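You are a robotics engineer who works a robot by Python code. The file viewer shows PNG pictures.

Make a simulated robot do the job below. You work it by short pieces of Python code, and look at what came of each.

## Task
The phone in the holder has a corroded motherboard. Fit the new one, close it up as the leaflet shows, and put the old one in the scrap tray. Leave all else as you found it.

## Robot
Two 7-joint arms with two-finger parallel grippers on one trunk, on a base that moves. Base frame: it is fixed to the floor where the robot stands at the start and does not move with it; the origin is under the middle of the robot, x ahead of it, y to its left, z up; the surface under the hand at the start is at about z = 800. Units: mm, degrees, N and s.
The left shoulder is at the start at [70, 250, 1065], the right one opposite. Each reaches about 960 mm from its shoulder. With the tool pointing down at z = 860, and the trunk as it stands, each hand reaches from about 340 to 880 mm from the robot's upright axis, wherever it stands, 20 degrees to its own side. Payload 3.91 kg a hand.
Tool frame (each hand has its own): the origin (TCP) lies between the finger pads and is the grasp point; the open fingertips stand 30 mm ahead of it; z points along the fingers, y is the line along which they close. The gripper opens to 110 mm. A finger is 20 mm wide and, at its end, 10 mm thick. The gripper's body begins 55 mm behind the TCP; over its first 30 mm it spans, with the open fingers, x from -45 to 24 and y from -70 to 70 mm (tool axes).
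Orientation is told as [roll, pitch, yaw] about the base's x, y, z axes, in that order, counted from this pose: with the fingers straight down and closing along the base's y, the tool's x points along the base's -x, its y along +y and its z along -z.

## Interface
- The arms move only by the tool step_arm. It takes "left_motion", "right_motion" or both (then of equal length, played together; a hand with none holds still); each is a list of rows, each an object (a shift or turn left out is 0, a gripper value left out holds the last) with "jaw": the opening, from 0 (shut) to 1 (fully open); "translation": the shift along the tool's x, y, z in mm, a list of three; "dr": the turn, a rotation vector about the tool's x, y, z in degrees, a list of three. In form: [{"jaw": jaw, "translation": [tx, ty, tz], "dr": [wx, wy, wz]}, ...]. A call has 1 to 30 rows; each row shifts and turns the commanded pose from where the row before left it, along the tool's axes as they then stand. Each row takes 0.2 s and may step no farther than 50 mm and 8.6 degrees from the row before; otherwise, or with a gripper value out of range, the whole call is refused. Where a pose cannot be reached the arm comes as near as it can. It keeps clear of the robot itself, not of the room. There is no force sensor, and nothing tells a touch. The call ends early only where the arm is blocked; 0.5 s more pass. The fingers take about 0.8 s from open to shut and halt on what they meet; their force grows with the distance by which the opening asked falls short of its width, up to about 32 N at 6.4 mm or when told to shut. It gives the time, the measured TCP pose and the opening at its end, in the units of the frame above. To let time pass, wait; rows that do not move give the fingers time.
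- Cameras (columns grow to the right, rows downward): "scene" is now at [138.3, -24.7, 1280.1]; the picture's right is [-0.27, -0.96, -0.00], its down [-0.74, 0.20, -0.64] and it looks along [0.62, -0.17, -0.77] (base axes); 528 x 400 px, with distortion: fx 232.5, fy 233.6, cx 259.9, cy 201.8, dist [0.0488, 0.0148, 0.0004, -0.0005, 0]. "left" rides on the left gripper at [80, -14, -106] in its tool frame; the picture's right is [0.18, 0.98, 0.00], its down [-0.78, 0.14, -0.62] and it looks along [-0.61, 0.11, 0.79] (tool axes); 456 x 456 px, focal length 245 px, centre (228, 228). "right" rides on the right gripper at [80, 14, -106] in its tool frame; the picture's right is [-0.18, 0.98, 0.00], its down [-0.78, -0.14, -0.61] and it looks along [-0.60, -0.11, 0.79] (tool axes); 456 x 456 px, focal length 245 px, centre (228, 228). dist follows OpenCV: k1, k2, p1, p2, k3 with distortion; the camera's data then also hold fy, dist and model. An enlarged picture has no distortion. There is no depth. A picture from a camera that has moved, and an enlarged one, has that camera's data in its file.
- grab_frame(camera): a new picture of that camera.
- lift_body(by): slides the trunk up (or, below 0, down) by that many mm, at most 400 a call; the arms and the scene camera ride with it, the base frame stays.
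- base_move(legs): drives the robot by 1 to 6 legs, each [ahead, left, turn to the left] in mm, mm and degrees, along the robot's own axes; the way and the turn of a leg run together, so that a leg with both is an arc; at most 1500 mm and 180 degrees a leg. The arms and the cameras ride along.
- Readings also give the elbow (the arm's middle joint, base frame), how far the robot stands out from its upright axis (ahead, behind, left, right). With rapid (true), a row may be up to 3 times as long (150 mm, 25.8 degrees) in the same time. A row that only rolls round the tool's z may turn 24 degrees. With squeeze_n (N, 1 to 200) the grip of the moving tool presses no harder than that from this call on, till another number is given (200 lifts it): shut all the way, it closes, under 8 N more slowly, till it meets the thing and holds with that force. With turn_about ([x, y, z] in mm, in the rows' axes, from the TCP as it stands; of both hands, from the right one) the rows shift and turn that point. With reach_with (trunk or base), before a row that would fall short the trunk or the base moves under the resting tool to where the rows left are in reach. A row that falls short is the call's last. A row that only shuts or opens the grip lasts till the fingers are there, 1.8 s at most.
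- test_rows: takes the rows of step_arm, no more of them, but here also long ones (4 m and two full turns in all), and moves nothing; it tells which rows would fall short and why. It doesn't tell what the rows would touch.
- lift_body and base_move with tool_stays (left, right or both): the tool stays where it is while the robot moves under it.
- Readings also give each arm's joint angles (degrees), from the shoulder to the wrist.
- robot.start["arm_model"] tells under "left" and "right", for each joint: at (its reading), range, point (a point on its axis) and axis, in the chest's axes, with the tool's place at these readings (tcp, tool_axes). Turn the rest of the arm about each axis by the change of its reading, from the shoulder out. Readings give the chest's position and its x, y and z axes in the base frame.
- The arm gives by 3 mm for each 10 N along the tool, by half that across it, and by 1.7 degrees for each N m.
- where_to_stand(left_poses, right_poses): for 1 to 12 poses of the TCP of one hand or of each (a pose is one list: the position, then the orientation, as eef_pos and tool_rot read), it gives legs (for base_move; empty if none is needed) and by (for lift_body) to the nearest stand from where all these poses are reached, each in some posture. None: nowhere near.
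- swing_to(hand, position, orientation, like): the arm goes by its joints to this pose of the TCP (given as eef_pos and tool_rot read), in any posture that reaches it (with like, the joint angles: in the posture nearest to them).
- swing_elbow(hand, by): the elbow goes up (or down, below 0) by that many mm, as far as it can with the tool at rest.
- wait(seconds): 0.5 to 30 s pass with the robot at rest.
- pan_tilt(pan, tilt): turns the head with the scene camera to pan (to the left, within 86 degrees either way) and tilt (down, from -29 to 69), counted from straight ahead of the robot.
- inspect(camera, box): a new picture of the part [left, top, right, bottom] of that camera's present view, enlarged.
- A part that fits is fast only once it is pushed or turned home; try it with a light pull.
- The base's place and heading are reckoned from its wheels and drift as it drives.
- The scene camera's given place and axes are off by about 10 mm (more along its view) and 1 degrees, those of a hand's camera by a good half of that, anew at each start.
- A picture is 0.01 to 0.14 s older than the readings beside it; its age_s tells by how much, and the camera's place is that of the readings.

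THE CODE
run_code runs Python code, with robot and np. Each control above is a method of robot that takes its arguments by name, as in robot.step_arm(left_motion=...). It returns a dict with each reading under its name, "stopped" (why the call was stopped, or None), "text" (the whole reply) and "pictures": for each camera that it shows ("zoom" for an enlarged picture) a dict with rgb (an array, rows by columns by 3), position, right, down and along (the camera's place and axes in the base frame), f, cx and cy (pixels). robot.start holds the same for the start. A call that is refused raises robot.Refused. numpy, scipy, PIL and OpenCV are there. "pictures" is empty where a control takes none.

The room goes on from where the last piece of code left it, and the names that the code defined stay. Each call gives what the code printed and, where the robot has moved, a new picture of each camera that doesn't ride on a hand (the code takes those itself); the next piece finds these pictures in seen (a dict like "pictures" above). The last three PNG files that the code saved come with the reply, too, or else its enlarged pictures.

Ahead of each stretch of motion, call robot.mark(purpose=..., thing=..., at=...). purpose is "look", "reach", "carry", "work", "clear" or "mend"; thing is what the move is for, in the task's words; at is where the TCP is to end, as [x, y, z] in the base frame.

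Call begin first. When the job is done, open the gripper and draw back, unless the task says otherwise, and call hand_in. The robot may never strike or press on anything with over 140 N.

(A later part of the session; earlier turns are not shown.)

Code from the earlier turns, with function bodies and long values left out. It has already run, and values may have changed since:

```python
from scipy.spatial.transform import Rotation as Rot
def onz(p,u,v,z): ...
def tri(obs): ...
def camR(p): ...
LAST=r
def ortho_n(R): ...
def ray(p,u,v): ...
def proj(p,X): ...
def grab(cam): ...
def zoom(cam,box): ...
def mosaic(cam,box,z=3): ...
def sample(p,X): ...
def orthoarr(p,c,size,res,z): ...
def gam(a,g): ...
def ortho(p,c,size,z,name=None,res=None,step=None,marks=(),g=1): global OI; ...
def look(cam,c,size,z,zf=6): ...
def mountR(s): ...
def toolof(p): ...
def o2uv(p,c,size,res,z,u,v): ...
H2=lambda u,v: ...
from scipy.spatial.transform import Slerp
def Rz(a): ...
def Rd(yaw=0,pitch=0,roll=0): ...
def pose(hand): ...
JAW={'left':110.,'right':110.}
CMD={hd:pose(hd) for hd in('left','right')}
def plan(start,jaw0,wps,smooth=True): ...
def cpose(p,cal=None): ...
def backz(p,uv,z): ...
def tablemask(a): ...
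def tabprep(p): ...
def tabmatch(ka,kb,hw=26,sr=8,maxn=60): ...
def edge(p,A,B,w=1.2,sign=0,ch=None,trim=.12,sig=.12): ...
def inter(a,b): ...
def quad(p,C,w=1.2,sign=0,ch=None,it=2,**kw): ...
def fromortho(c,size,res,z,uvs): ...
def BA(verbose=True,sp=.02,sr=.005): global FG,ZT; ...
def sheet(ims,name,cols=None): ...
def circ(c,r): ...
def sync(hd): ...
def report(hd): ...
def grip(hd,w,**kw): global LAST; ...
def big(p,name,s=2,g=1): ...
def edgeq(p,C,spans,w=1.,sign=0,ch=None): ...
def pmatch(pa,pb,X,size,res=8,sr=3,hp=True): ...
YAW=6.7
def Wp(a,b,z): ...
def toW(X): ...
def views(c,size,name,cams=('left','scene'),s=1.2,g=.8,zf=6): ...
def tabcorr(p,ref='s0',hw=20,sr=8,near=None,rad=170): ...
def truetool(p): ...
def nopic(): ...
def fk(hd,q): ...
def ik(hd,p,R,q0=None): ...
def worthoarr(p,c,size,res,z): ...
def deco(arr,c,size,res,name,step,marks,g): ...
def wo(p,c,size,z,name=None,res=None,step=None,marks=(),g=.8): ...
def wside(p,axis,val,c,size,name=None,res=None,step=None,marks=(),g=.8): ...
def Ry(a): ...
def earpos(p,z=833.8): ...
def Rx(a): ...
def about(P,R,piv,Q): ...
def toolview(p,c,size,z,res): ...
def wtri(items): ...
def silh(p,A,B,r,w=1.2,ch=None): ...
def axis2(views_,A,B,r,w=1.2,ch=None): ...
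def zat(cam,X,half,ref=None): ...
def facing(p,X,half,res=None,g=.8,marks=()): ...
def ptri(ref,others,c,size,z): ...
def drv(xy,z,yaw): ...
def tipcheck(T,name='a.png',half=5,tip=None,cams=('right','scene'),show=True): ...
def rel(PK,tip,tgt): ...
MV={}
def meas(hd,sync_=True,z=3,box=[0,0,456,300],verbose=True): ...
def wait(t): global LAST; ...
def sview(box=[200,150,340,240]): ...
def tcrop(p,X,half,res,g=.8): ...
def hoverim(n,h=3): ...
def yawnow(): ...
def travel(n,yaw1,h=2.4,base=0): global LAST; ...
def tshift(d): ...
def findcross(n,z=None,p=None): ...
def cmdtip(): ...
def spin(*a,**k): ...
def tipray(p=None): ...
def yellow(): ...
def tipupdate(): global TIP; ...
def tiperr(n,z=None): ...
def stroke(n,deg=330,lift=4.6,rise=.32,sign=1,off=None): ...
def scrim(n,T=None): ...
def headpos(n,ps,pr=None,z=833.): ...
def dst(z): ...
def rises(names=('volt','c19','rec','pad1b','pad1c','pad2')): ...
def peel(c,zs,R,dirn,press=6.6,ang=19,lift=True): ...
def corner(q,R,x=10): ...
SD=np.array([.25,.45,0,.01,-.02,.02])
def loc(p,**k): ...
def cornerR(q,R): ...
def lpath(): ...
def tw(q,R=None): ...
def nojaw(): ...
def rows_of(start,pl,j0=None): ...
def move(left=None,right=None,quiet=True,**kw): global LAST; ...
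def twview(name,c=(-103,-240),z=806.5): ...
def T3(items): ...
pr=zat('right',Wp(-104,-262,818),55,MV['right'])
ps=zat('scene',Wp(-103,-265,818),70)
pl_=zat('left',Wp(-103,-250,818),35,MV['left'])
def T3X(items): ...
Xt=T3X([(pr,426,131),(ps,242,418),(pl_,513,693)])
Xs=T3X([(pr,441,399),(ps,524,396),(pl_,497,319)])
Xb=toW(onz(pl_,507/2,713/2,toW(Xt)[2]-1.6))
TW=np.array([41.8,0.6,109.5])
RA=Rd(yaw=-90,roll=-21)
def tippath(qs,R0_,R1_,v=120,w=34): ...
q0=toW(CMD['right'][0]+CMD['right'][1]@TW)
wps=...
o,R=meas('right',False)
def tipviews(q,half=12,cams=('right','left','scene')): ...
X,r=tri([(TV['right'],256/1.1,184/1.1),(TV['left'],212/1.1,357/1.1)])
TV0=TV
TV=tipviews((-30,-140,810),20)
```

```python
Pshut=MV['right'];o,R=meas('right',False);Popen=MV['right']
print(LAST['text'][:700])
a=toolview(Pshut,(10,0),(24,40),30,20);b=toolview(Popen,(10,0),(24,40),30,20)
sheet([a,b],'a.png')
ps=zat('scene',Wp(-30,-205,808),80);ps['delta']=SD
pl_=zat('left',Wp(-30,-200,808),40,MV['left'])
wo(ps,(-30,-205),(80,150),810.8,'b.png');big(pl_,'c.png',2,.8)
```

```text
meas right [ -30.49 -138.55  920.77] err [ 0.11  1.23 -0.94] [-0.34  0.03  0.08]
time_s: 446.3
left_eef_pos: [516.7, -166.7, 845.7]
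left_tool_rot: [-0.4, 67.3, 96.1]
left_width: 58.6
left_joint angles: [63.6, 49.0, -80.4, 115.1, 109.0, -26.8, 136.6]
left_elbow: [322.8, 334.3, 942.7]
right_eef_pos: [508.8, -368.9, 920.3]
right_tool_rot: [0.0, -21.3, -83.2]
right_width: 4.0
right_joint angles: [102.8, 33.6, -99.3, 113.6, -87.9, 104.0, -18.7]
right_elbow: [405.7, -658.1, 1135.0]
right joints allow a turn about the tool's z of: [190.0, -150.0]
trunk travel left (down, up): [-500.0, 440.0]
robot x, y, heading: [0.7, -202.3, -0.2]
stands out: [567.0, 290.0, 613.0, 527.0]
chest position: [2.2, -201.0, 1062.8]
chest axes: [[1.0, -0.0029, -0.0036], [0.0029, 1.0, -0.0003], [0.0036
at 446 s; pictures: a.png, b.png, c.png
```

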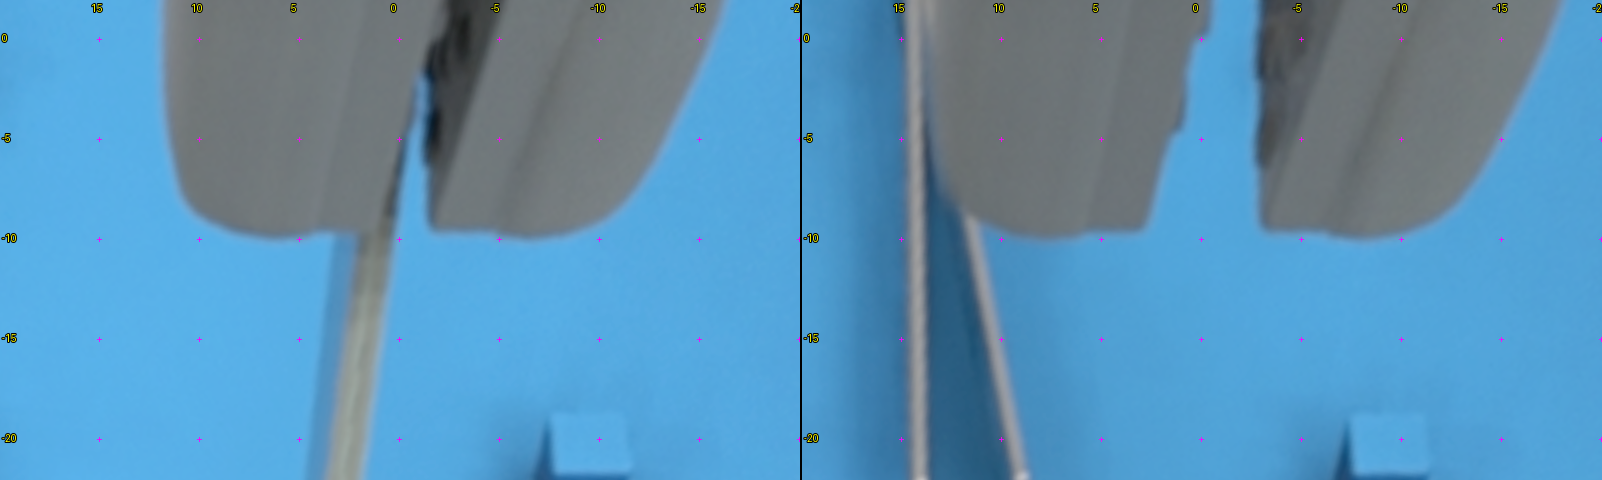

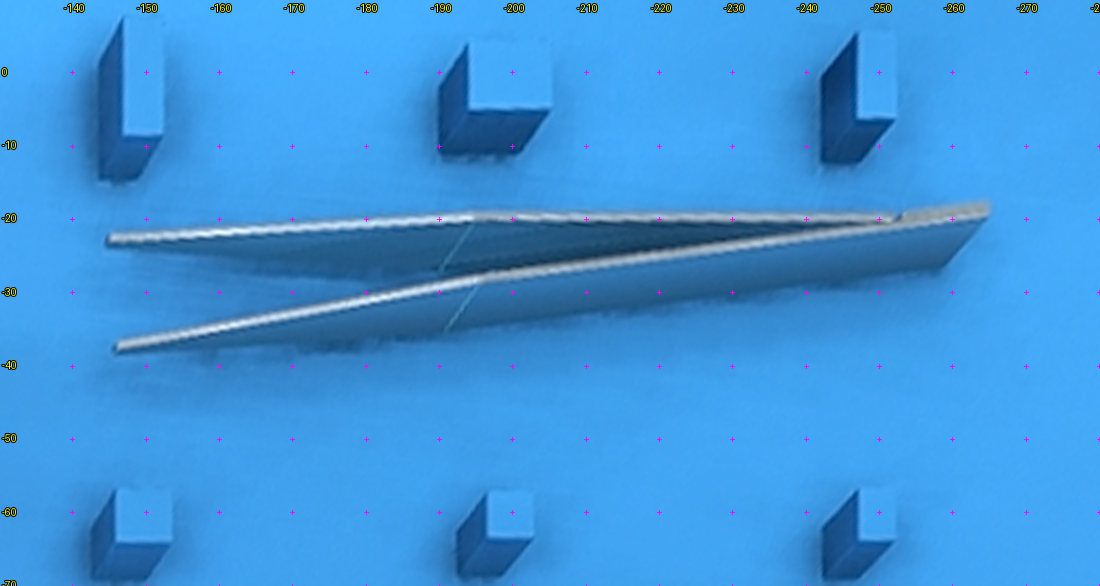

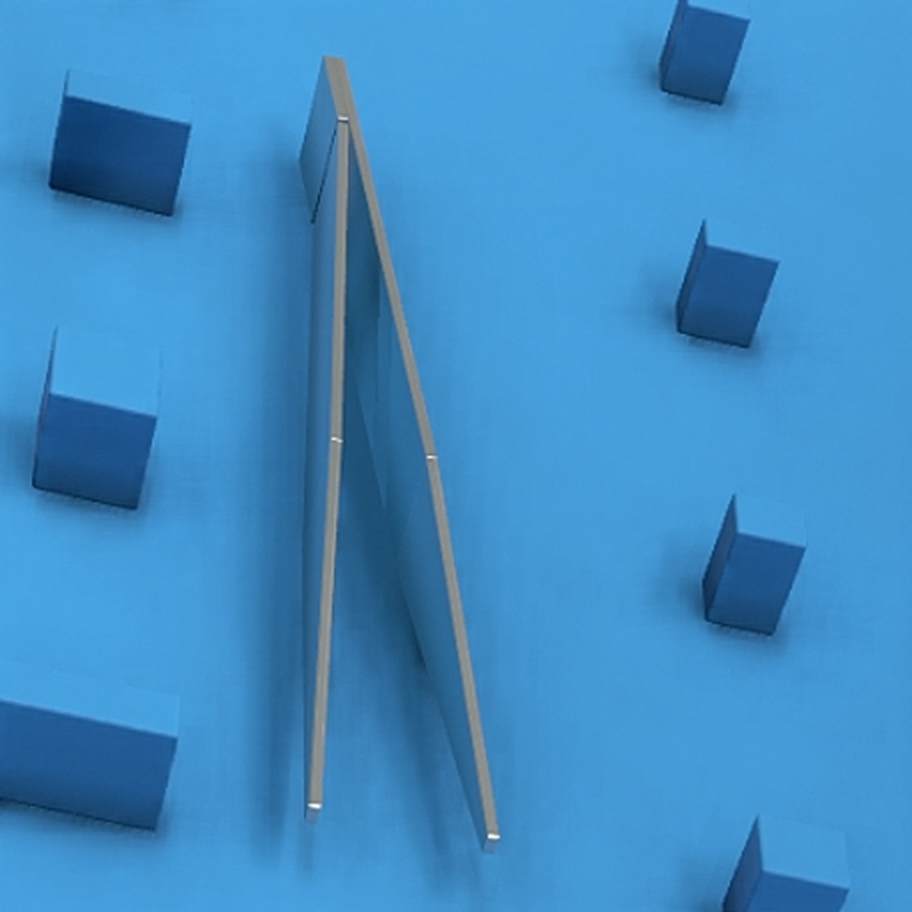

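```python
pl2=pl_
# scene pixels via the ortho picture
def so(u,v): 
    res=1100/150;return Wp(-30+40-(v+.5)/res,-205+75-(u+.5)/res,810.8)
for nm,(s_,l_) in dict(tipfar=((107,239),(315,805)),tipnear=((115,347),(493,837)),shfar=((474,216),(336,440)),shnear=((482,277),(432,457)),hinge=((897,218),(343,119)),end=((988,208),(334,58))).items():
    X,r=tri([(ps,*proj(ps,so(*s_))),(pl2,l_[0]/2,l_[1]/2)]);print(nm,toW(X).round(2),r)
p0,R0_=CMD['right']
w1=dict(p=Wp(-28,-165,915),R=Rd(yaw=-90,roll=-5))
robot.mark(purpose='mend',thing='tweezers',at=w1['p'].tolist())
move(right=[w1]);print(LAST['right_width']);nopic()
```

```text
tipfar [ -18.96 -146.74  805.94] [0.15 0.15]
tipnear [ -33.8  -147.86  805.83] [0.19 0.19]
shfar [ -19.07 -195.03  809.82] [0.29 0.29]
shnear [ -27.59 -195.98  809.86] [0.43 0.43]
hinge [ -19.23 -252.9   809.84] [0.17 0.17]
end [ -18.13 -265.14  809.87] [0.38 0.38]
4.0
at 447 s; pictures: scene, z.png
```

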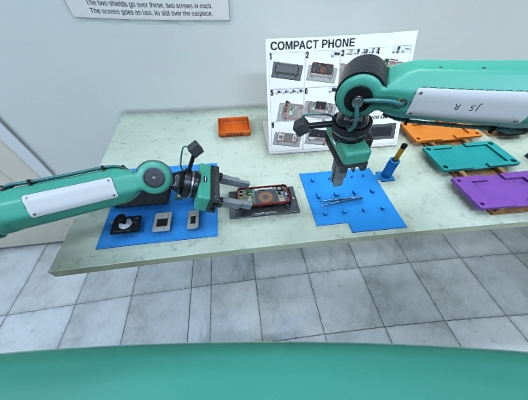

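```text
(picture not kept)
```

```python
a=toolview(pr,(30,0),(36,14),109.5,24);b=toolview(TV0['right'],(30,0),(36,14),109.5,24);c=toolview(Pshut,(30,0),(36,14),109.5,24)
sheet([a,b,c],'a.png')
print({k:v for k,v in robot.start.items() if k not in('pictures','arm_model','text')}.keys())
print(robot.start['text'][:3000])
```

```text
dict_keys(['stopped', 'time_s', 'left_eef_pos', 'left_tool_rot', 'left_width', 'left_joint angles', 'left_elbow', 'right_eef_pos', 'right_tool_rot', 'right_width', 'right_joint angles', 'right_elbow', 'trunk travel left (down, up)', 'robot x, y, heading', 'stands out', 'chest position', 'chest axes', 'head pan, tilt'])
time_s: 0.0
left_eef_pos: [498.3, 52.3, 1016.5]
left_tool_rot: [0.1, 0.1, 0.0]
left_width: 110.0
left_joint angles: [86.2, 22.4, -63.2, 107.5, 94.3, -115.2, 85.2]
left_elbow: [445.8, 388.9, 1049.7]
right_eef_pos: [430.7, -386.8, 1003.2]
right_tool_rot: [0.1, 0.0, -0.1]
right_width: 110.2
right_joint angles: [70.3, 72.8, -44.7, 123.1, -80.0, 115.1, -129.8]
right_elbow: [196.9, -629.9, 1035.3]
trunk travel left (down, up): [-500.0, 440.0]
robot x, y, heading: [-1.9, -3.0, 0.1]
stands out: [543.0, 290.0, 462.0, 711.0]
chest position: [4.1, -1.5, 1065.0]
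chest axes: [[1.0, 0.0, -0.0035], [0.0, 1.0, 0.0012], [0.0035, -0.0012, 1.0]]
head pan, tilt: [-15.4, 49.8]
at 447 s; pictures: a.png
```

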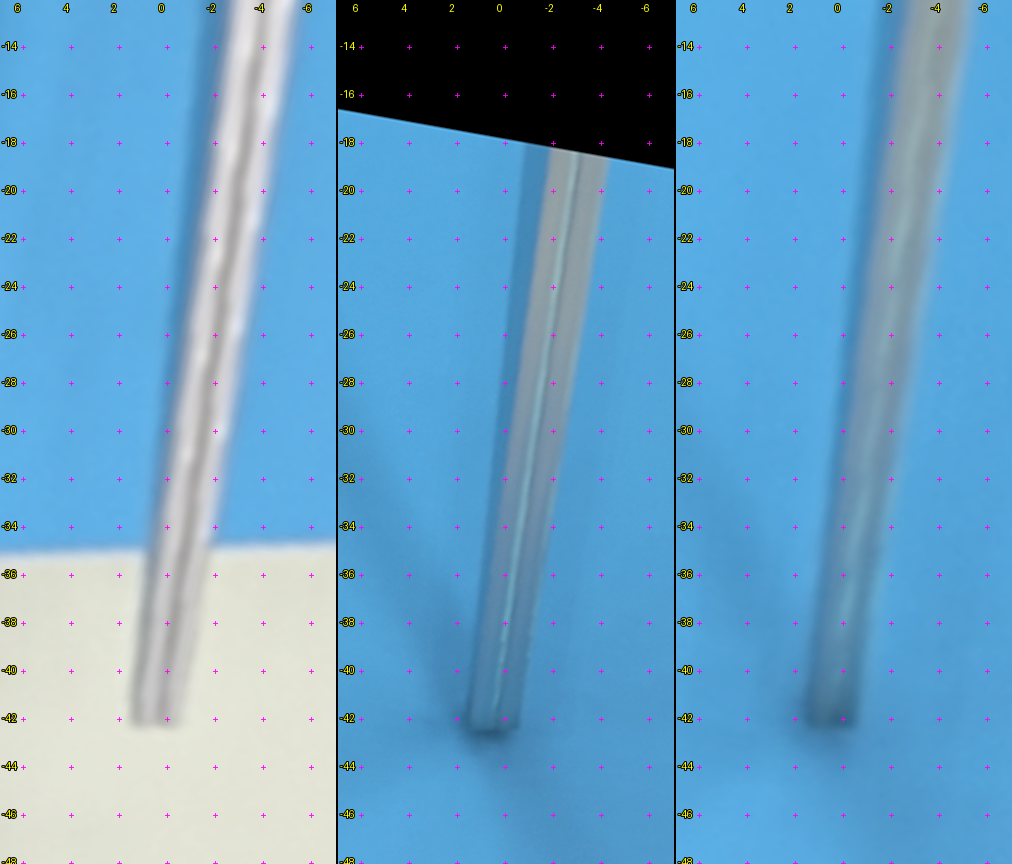

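```python
RT3=Rz(4.0)@Rd(yaw=-90,roll=60)
PT3=cornerR((-21.0,-232,802.7),RT3)
p0,R0_=CMD['right'];p1=PT3+[0,0,30]
sl=Slerp([0,1],Rot.from_matrix(np.array([R0_,RT3])))
robot.mark(purpose='mend',thing='tweezers',at=p1.tolist())
for s,j in zip([.25,.5,.75,1],[0,3.02,8,14]):
    move(right=[dict(p=p0+(p1-p0)*s,R=sl(s).as_matrix(),w=40)]) if False else None
    pl=plan(CMD['right'],JAW['right'],[dict(p=p0+(p1-p0)*s,R=sl(s).as_matrix(),w=40)],smooth=False)
    rows=rows_of(CMD['right'],pl,JAW['right']);rows[0]['jaw']=j/110
    LAST=robot.step_arm(right_motion=rows);CMD['right']=pl[-1][:2];JAW['right']=j
    print(j,LAST['right_width'],LAST['stopped'],LAST['time_s'])
nopic()
```

```text
0 0.1 None 448.4
3.02 2.4 None 450.1
8 8.0 None 451.1
14 14.0 None 452.2
at 452 s; pictures: scene, z.png
```

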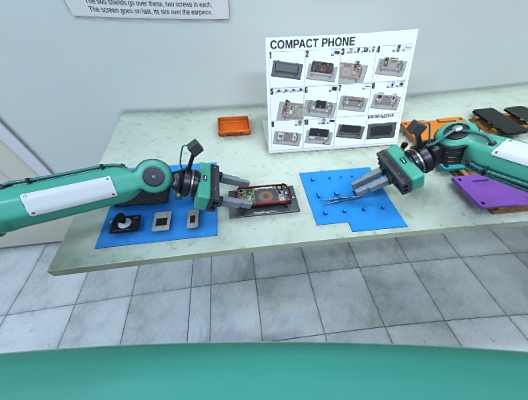

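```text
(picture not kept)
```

```python
o,R=meas('right',False)
pr=zat('right',Wp(-24,-195,808),60,MV['right'])
pl_=zat('left',Wp(-24,-200,808),40,MV['left'])
a=wo(pr,(-24,-205),(40,130),810.8,res=9);b=wo(pl2,(-24,-205),(40,130),810.8,res=9)
sheet([a,b],'a.png',1)
big(grab('right'),'b.png',2)
print(MV['right']['delta'],MV['left']['delta'])
```

```text
meas right [ -19.09 -254.69  856.59] err [ 0.44 -1.76  0.23] [-0.13 -0.24 -0.29]
[ 2.38 -0.19  1.41 -0.11 -0.09  0.05] [ 0.99  2.02  0.3  -0.05 -0.01  0.01]
at 452 s; pictures: a.png, b.png
```

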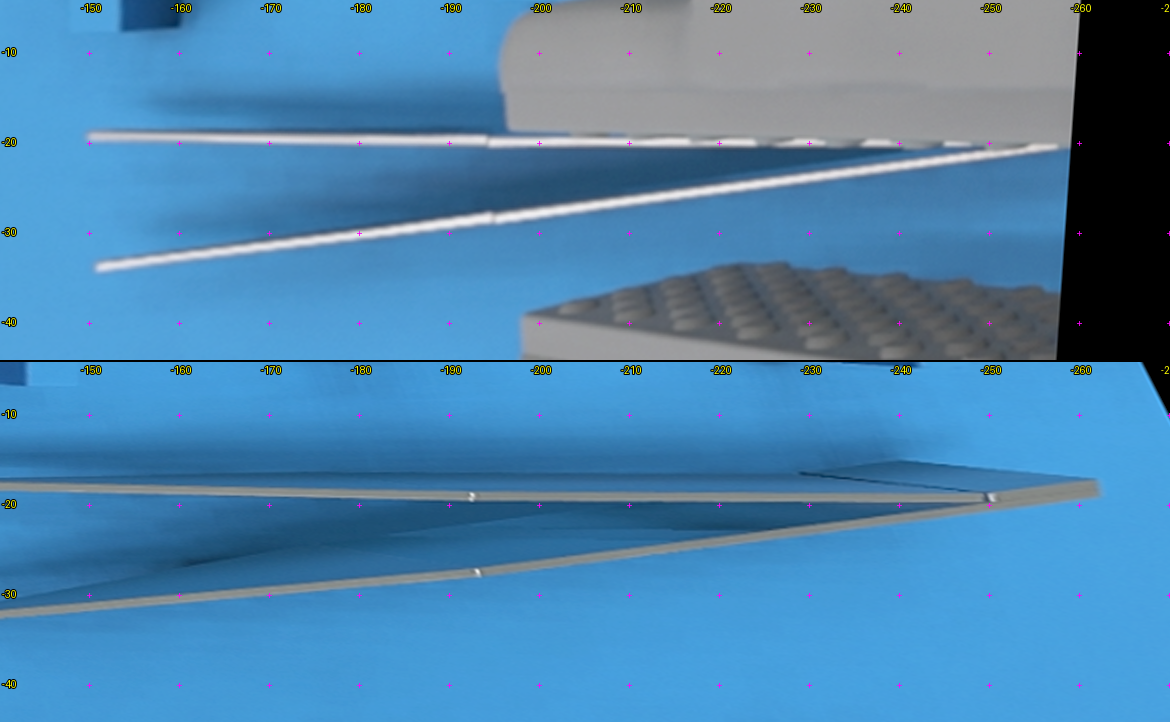

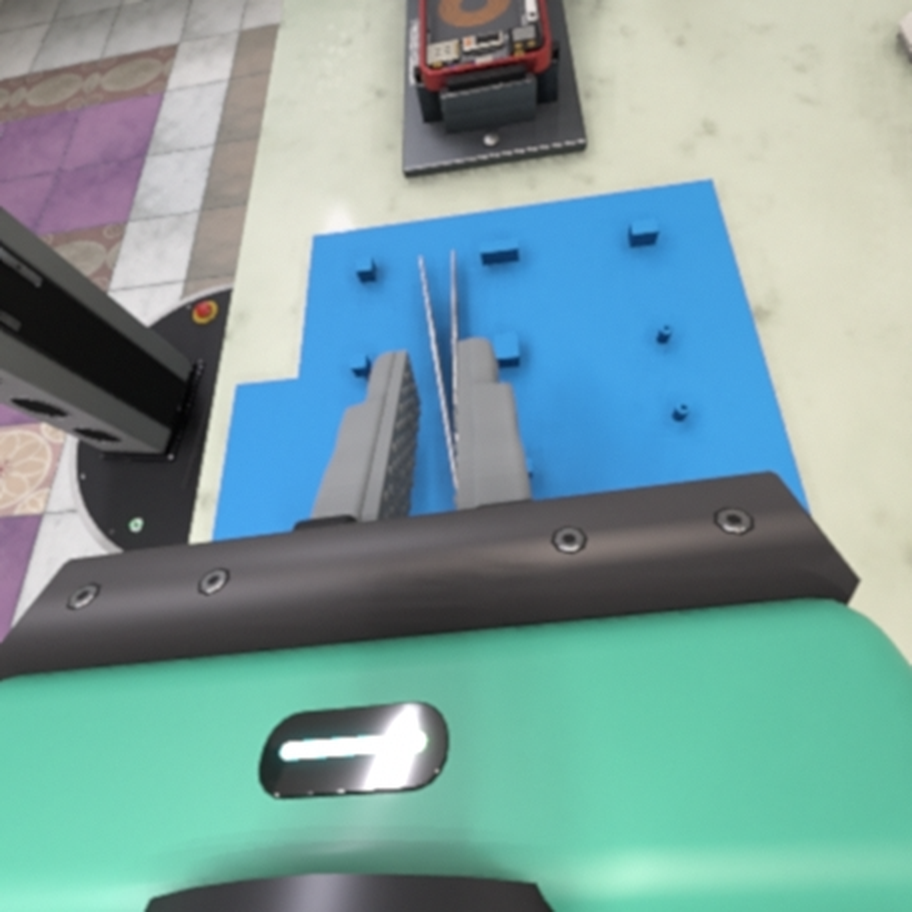

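```python
PT3=cornerR((-22.1,-224.0,802.6),RT3)
o,R=truetool(MV['right']);off=CMD['right'][0]-o
robot.mark(purpose='reach',thing='tweezers',at=PT3.tolist())
move(right=[dict(p=PT3+off*.5+[0,0,8],v=70),dict(p=PT3+off*.5,v=25)])
o,R=meas('right',False);print(toW(o+R@[-10,0,30]))
grip('right',4.6,squeeze_n=200);print(LAST['time_s'])
pr=zat('right',Wp(-24,-180,808),40,MV['right']);ps=zat('scene',Wp(-24,-205,808),70);ps['delta']=SD
pl_=zat('left',Wp(-24,-185,808),28,MV['left'])
nopic();wo(pr,(-24,-175),(30,70),806.8,'a.png',res=14);big(ps,'b.png',2,.8);big(pl_,'c.png',2,.8)
A0=dict(r=pr,s=ps,l=pl_)
```

```text
meas right [ -21.48 -244.91  826.76] err [-0.62 -0.86  0.61] [-0.06 -0.27 -0.27]
[ -22.74 -224.    803.07]
right at [ 529.52 -472.37  825.42] rpy [  0.18  59.91 -79.07] err [-1.53  0.15 -0.73] [-0.07 -0.11  0.07] | read-cam [ 1.73 -0.82  0.65] w 4.3 q [69, 65, -84, 97, -38, 66, -90]
454.0
at 454 s; pictures: scene, a.png, b.png, c.png
```

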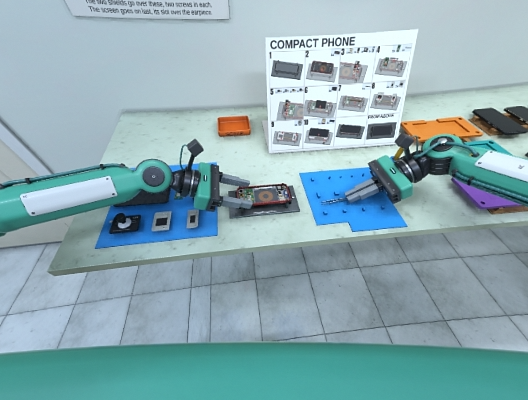

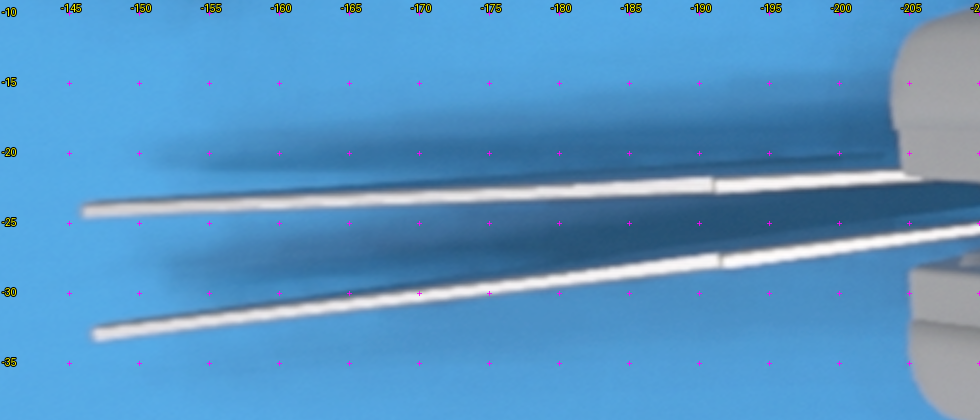

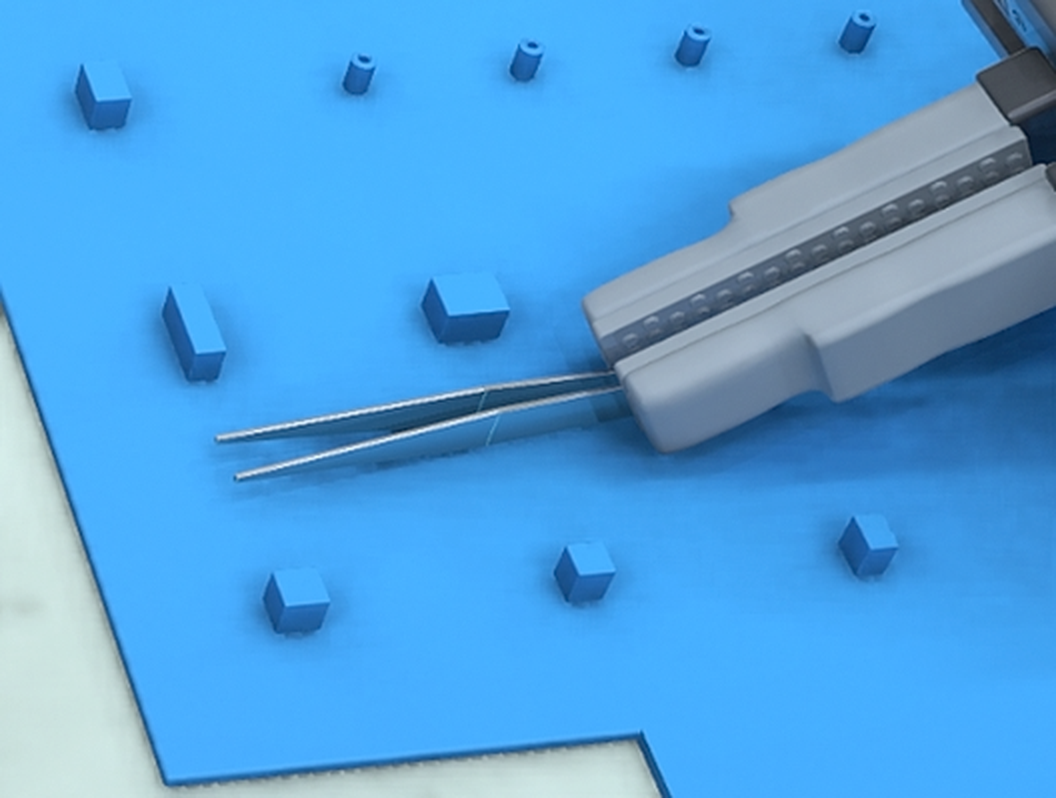

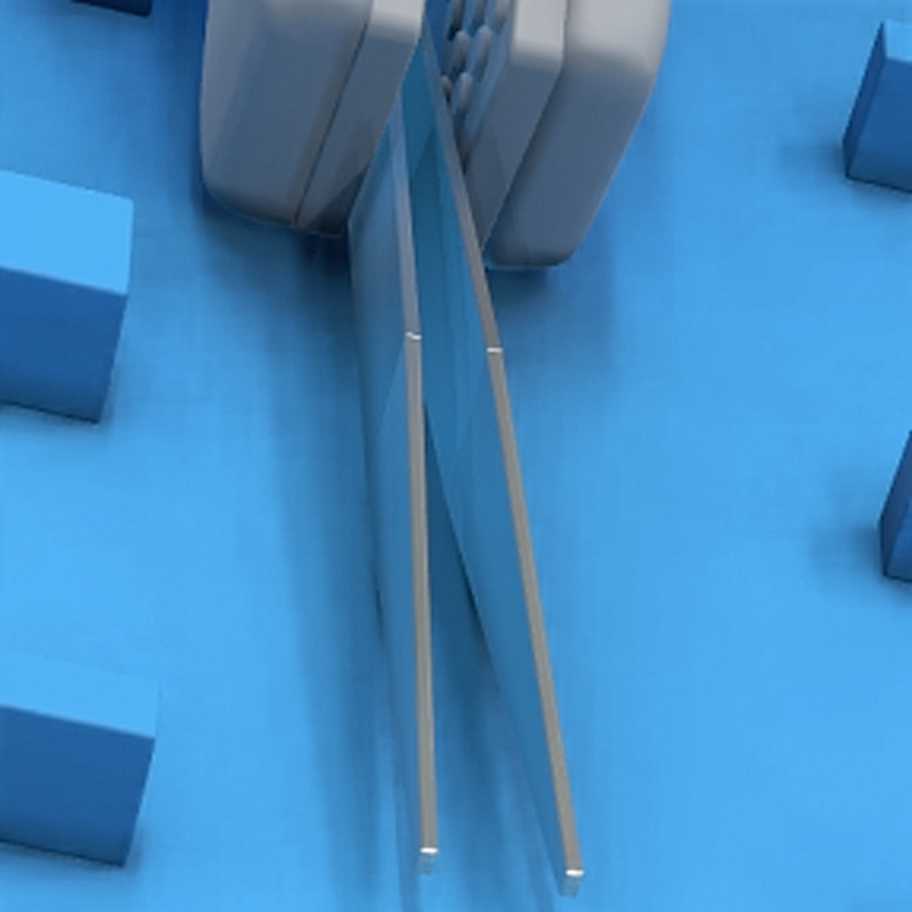

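```python
robot.mark(purpose='carry',thing='tweezers',at=(CMD['right'][0]+[0,0,3]).tolist())
move(right=[dict(p=CMD['right'][0]+[0,0,3],v=6)])
o,R=meas('right',False);print(toW(o+R@[-10,0,30]),LAST['right_width'])
pr=zat('right',Wp(-24,-180,808),40,MV['right']);ps=zat('scene',Wp(-24,-205,808),70);ps['delta']=SD
pl_=zat('left',Wp(-24,-185,808),28,MV['left'])
nopic();wo(pr,(-24,-175),(30,70),806.8,'a.png',res=14);big(ps,'b.png',2,.8);big(pl_,'c.png',2,.8)
```

```text
meas right [ -20.85 -245.04  828.81] err [ 0.01 -0.99 -0.34] [-0.19 -0.15 -0.04]
[ -22.24 -224.19  805.07] 4.3
at 455 s; pictures: scene, a.png, b.png, c.png
```

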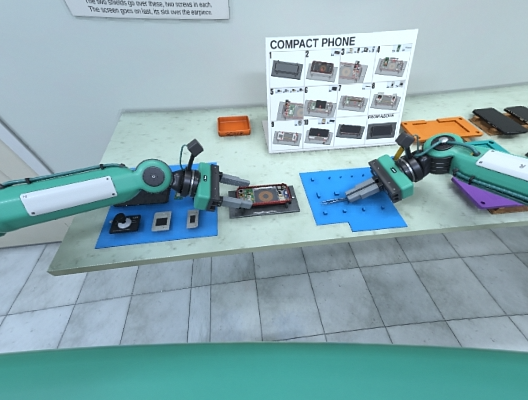

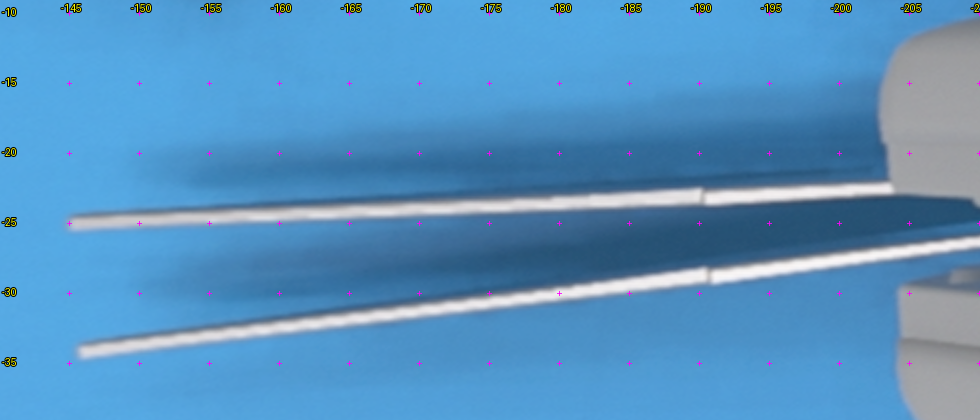

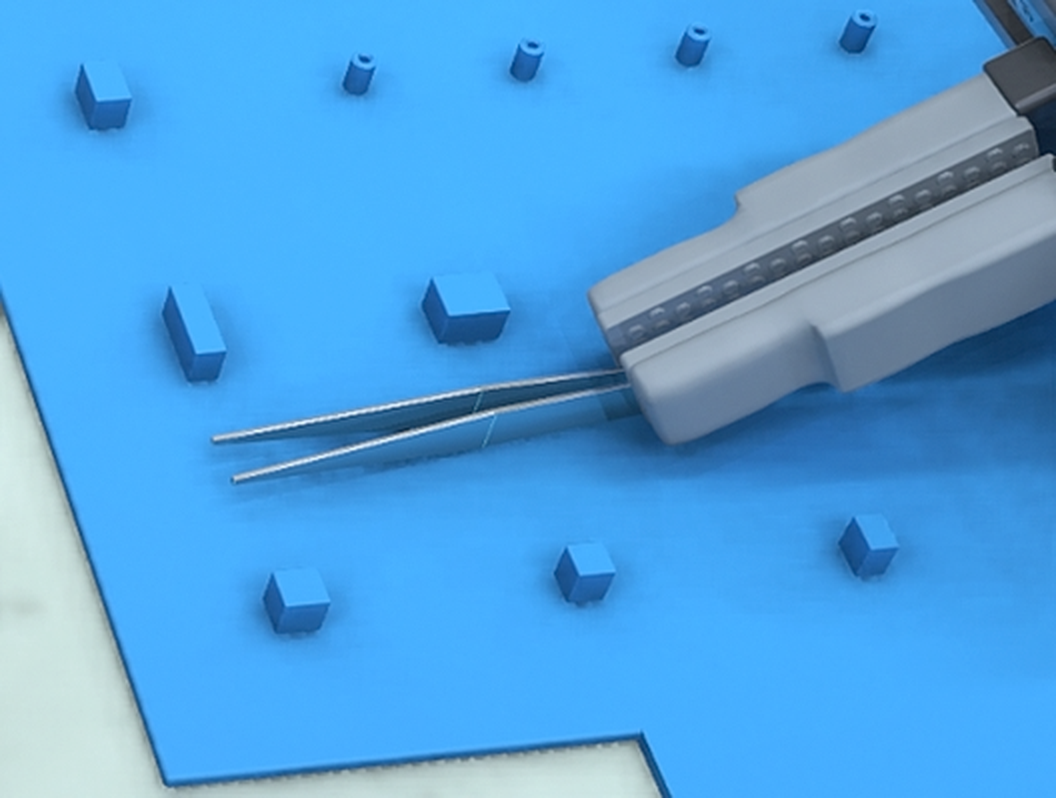

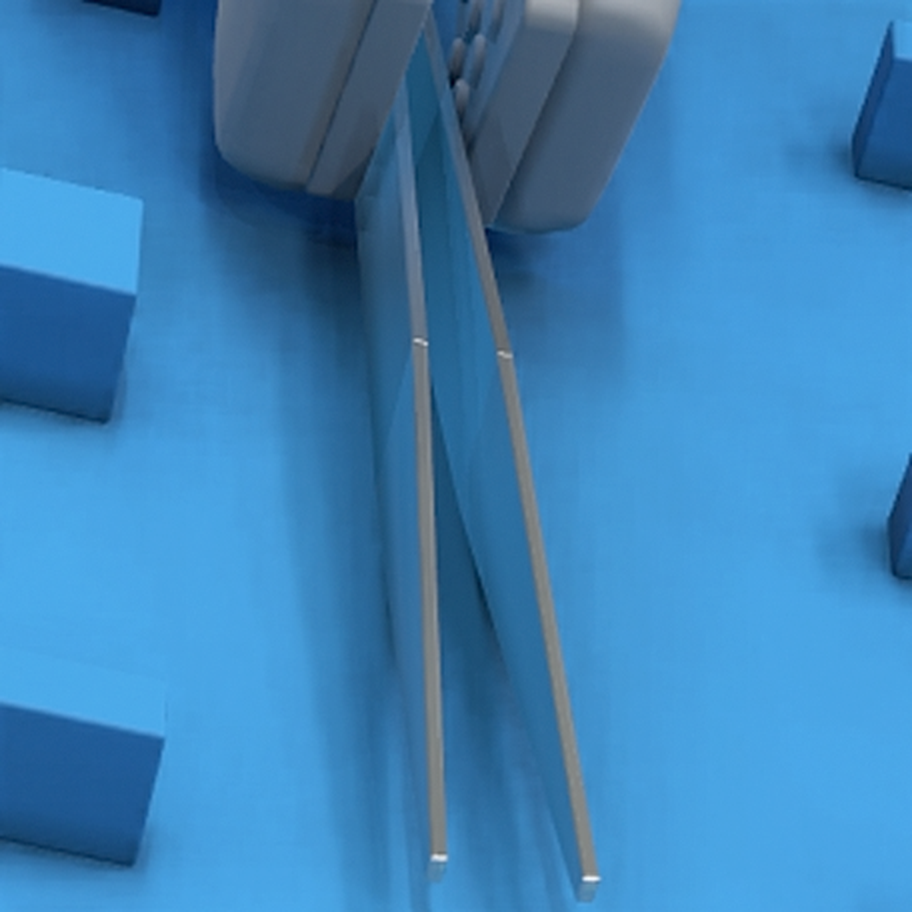

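```python
A1=dict(r=pr,s=ps,l=pl_);t0=LAST['time_s']
wait(1.0)
pr=zat('right',Wp(-24,-180,808),40,MV['right']);ps=zat('scene',Wp(-24,-205,808),70);ps['delta']=SD
pl_=zat('left',Wp(-24,-185,808),28,MV['left'])
print(t0,LAST['time_s'],LAST['right_width'])
nopic();sheet([wo(q,(-24,-175),(20,70),806.8,res=14) for q in (A0['r'],A1['r'],pr)],'a.png',1)
sheet([wo(q,(-24,-185),(24,90),810.8,res=11) for q in (A0['s'],A1['s'],ps)],'b.png',1)
```

```text
455.1 456.1 4.3
at 456 s; pictures: scene, z.png, a.png, b.png
```

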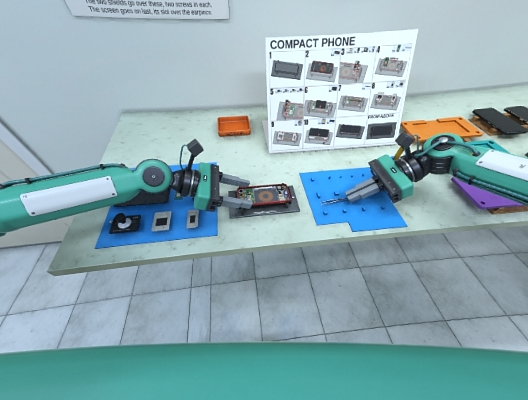

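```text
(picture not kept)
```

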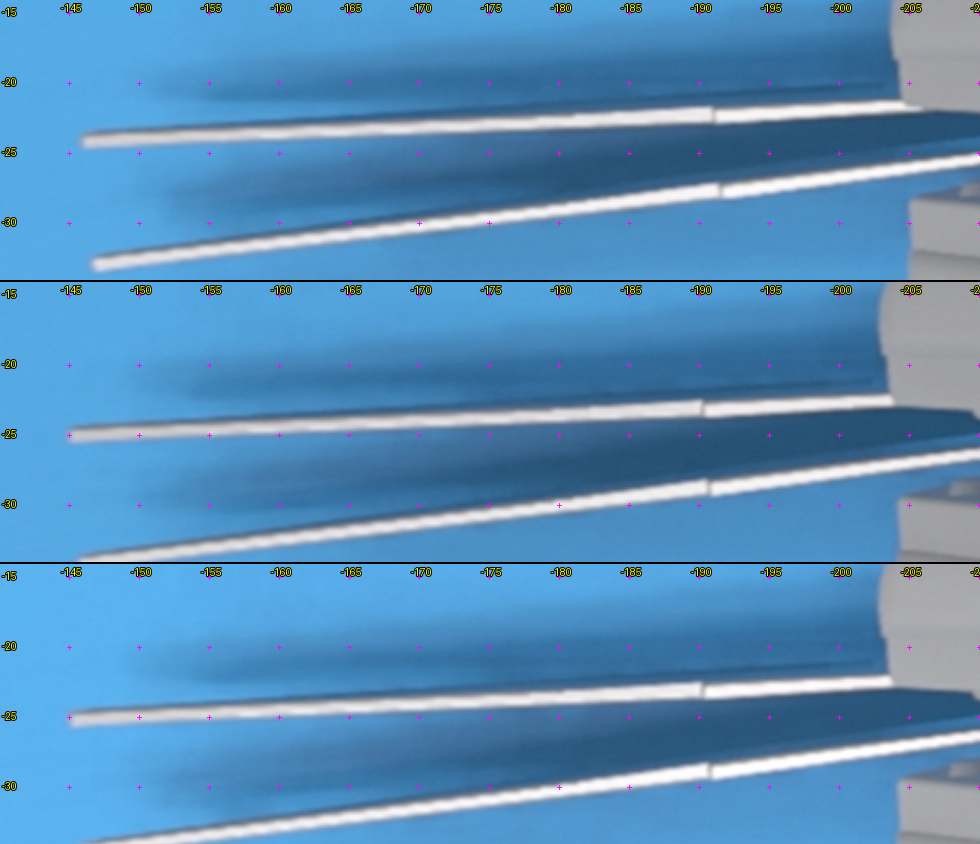

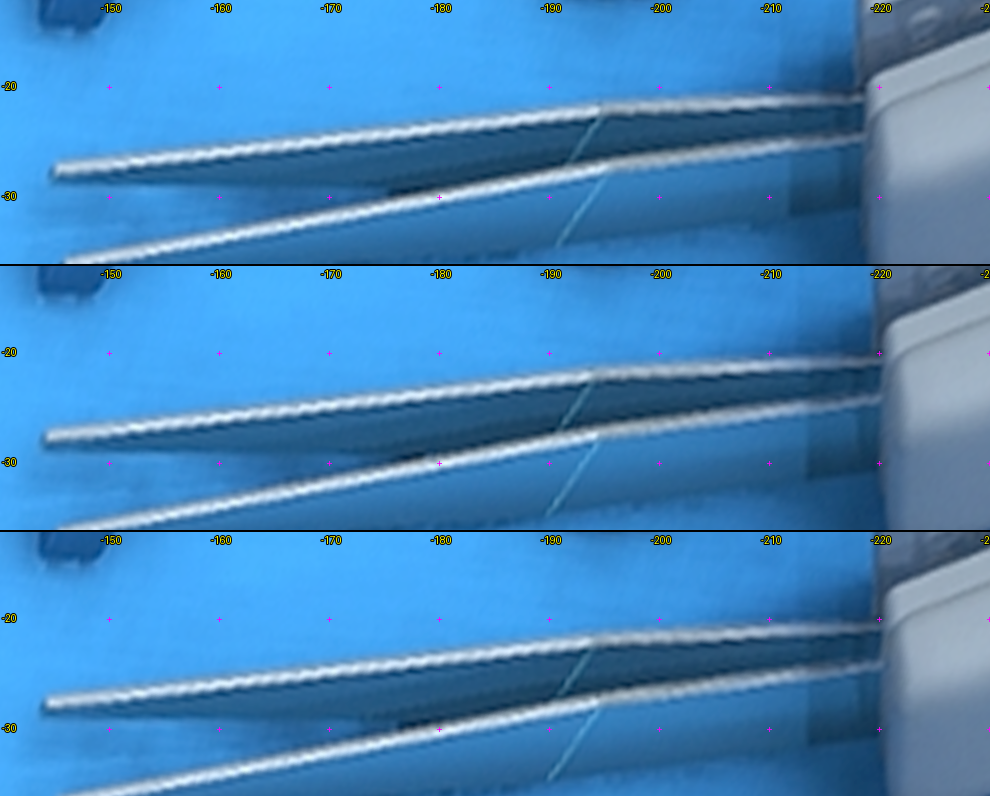

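```python
p0=CMD['right'][0];dv=Rz(YAW+4)@np.array([0,1.,0])
PT4=p0+dv*16.3+[0,0,-3.2]
robot.mark(purpose='reach',thing='tweezers',at=PT4.tolist())
move(right=[dict(p=p0,jaw=12.5,t=.2),dict(p=PT4+[0,0,1.5],v=45),dict(p=PT4,v=15)])
o,R=meas('right',False);print('corner',toW(o+R@[-10,0,30]),LAST['right_width'])
pr=zat('right',Wp(-24,-190,808),50,MV['right']);ps=zat('scene',Wp(-24,-195,808),60);ps['delta']=SD
nopic();wo(pr,(-24,-190),(40,100),810.8,'a.png',res=11);big(ps,'b.png',2,.8)
```

```text
meas right [ -21.77 -229.21  826.83] err [ 0.22 -1.42  0.89] [-0.12 -0.13  0.01]
corner [ -23.19 -208.33  803.13] 12.8
at 457 s; pictures: scene, z.png, a.png, b.png
```

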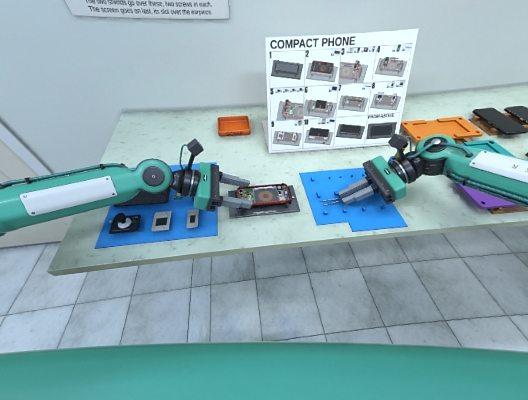

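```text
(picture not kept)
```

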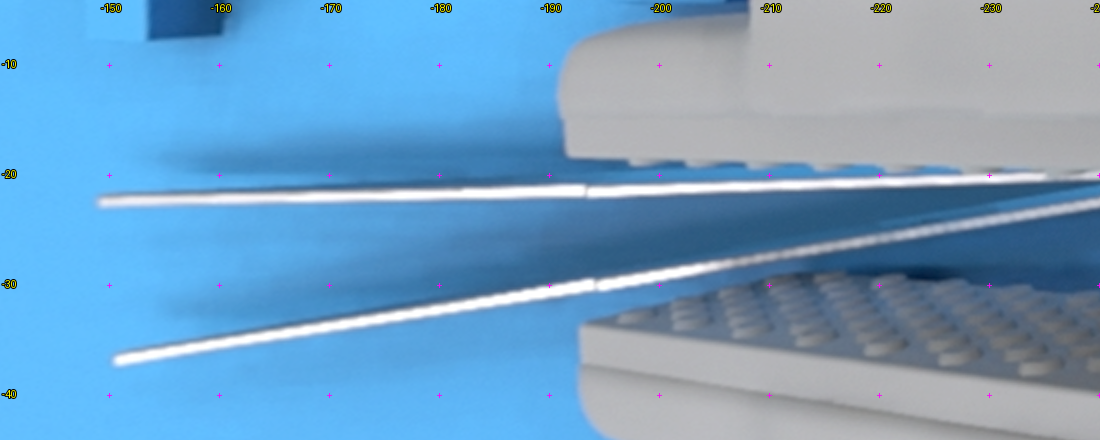

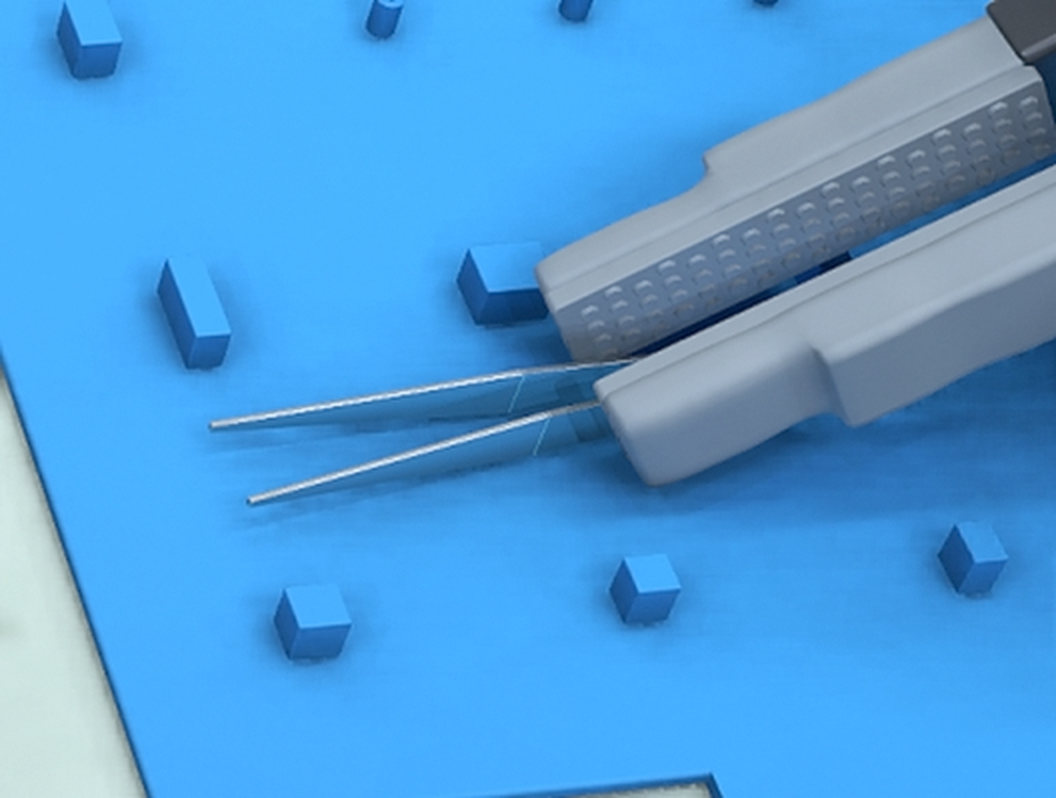

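```python
TW=np.array([25.2,0.3,82.4]);RB=Rd(yaw=90,roll=32.5)
def Rturn(s,s2=None):
    s2=s if s2 is None else s2
    return Rz(4*(1-s))@Rd(yaw=-90,roll=60+(32.5-60)*s2)@Rot.from_euler('z',180*s,degrees=True).as_matrix()
print(Rot.from_matrix(Rturn(1).T@RB).magnitude())
robot.mark(purpose='reach',thing='tweezers',at=(PT4+[0,0,-1.3]).tolist())
move(right=[dict(p=PT4+[0,0,-1.3],t=.2)])
o,R=meas('right',False);print('corner',toW(o+R@[-10,0,30]))
grip('right',0,squeeze_n=25)
wps=[dict(p=PT4+[0,0,18],v=60)]
for s,q in [(.12,(-27,-146,838)),(.3,(-28,-144,846)),(.5,(-29,-142,846)),(.7,(-30,-140,838)),(.88,(-30,-138,824)),(1,(-30,-138,810))]:
    wps.append(dict(**tw(q,Rturn(s,min(1,s*1.6))),w=40))
pl=plan(CMD['right'],JAW['right'],wps);rows=rows_of(CMD['right'],pl,JAW['right']);print(len(rows),min(toW(p+R_@TW)[2] for p,R_,_ in pl[4:]))
print(robot.test_rows(right_motion=rows)['text'][:600])
```

```text
5.518720468999276e-16
meas right [ -21.63 -229.33  826.53] err [ 0.37 -1.54  1.88] [ 0.08 -0.12  0.05]
corner [ -23.06 -208.37  802.89]
right at [ 527.19 -457.78  825.56] rpy [  0.03  59.93 -79.14] err [-0.84 -1.27  0.91] [-0.06 -0.03  0.13] | read-cam [-0.24  0.38  0.51] w 0.7 q [71, 65, -86, 98, -38, 64, -89]
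26 810.0
every row is in reach
at 458 s; pictures: scene, 2127_zoom.png, 2128_zoom.png, 2129_zoom.png
```

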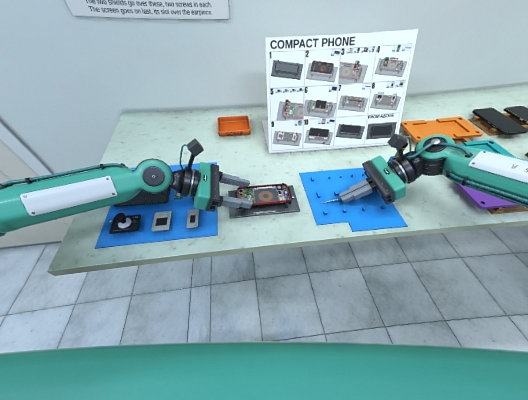

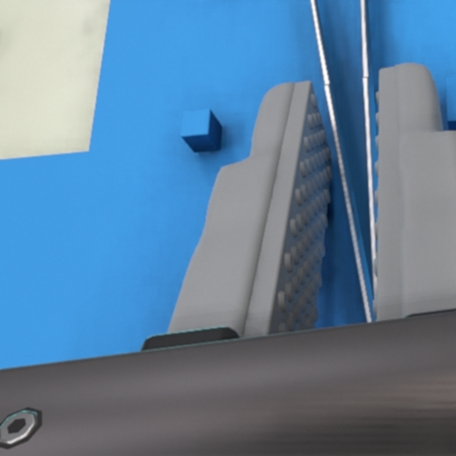

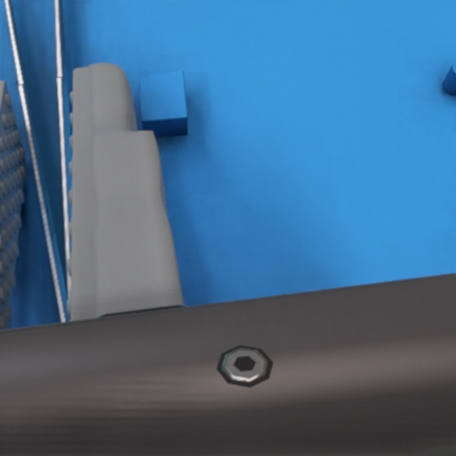

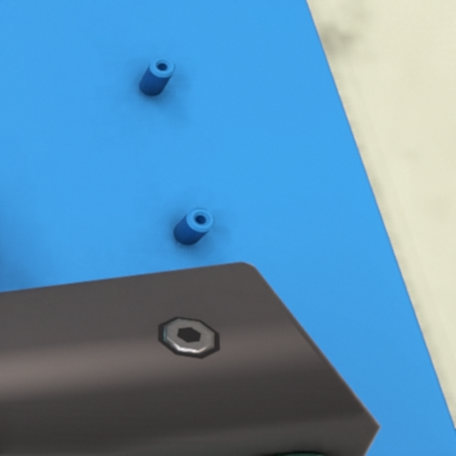

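```python
robot.mark(purpose='carry',thing='tweezers',at=wps[-1]['p'].tolist())
move(right=wps)
o,R=meas('right',False);print(LAST['right_width'],LAST['right_joint angles']);print('tip',toW(o+R@TW))
oL,RLm=meas('left',False)
TV=tipviews((-30,-138,832),36)
nopic();sheet([big(TV[c],None,1.3,.8) for c in TV],'a.png');big(grab('right'),'b.png',2)
```

```text
meas right [ -30.24 -161.69  893.02] err [-0.54 -0.67 -0.02] [-0.42 -0.12 -0.15]
0.6 [109.2, 56.2, -115.2, 114.1, -58.7, 55.0, 127.7]
tip [ -30.3  -139.27  809.82]
meas left [  0.16  62.72 845.49] err [ 0.16 -0.49  0.76] [-0.23 -0.19 -0.02]
at 464 s; pictures: scene, z.png, b.png
```

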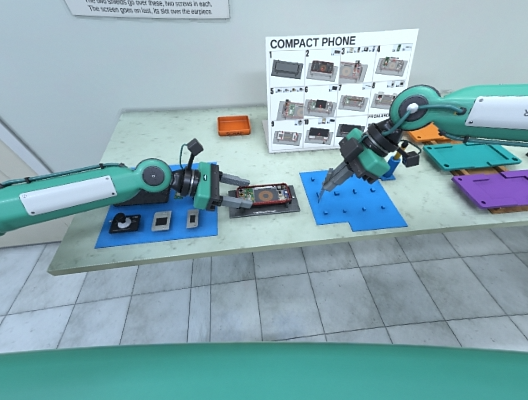

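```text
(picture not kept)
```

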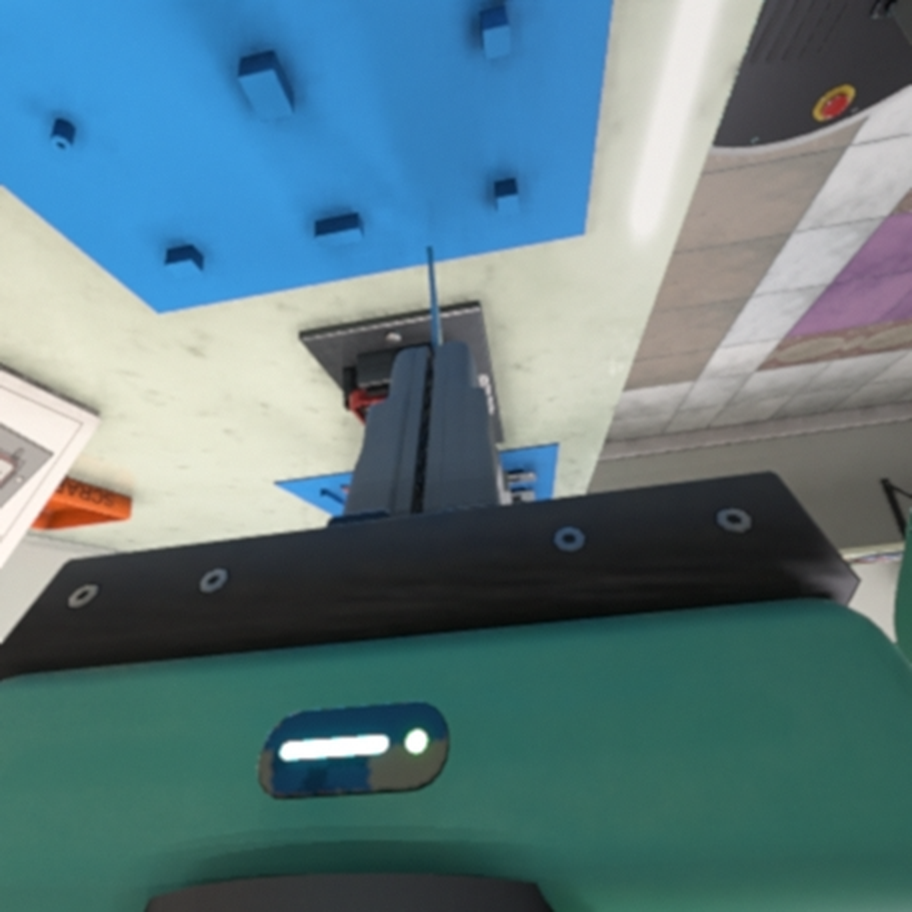

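```python
ps=sview([230,140,380,240]);print(ps['delta'],SD)
a=wside(ps,'x',-30.3,(868,-142),(140,50),res=7)
b=wside(MV['left'],'y',-139,(850,-30),(100,30),res=7)
c=wside(TV['right'],'y',-139,(835,-30),(70,30),res=7)
sheet([a,b,c],'a.png')
TV=tipviews((-30,-139,812),12)
sheet([big(TV[c],None,1.1,.8) for c in TV],'b.png')
```

```text
[ 0.34 -0.03  0.39  0.07  0.01  0.03] [ 0.25  0.45  0.    0.01 -0.02  0.02]
at 464 s; pictures: a.png, b.png
```

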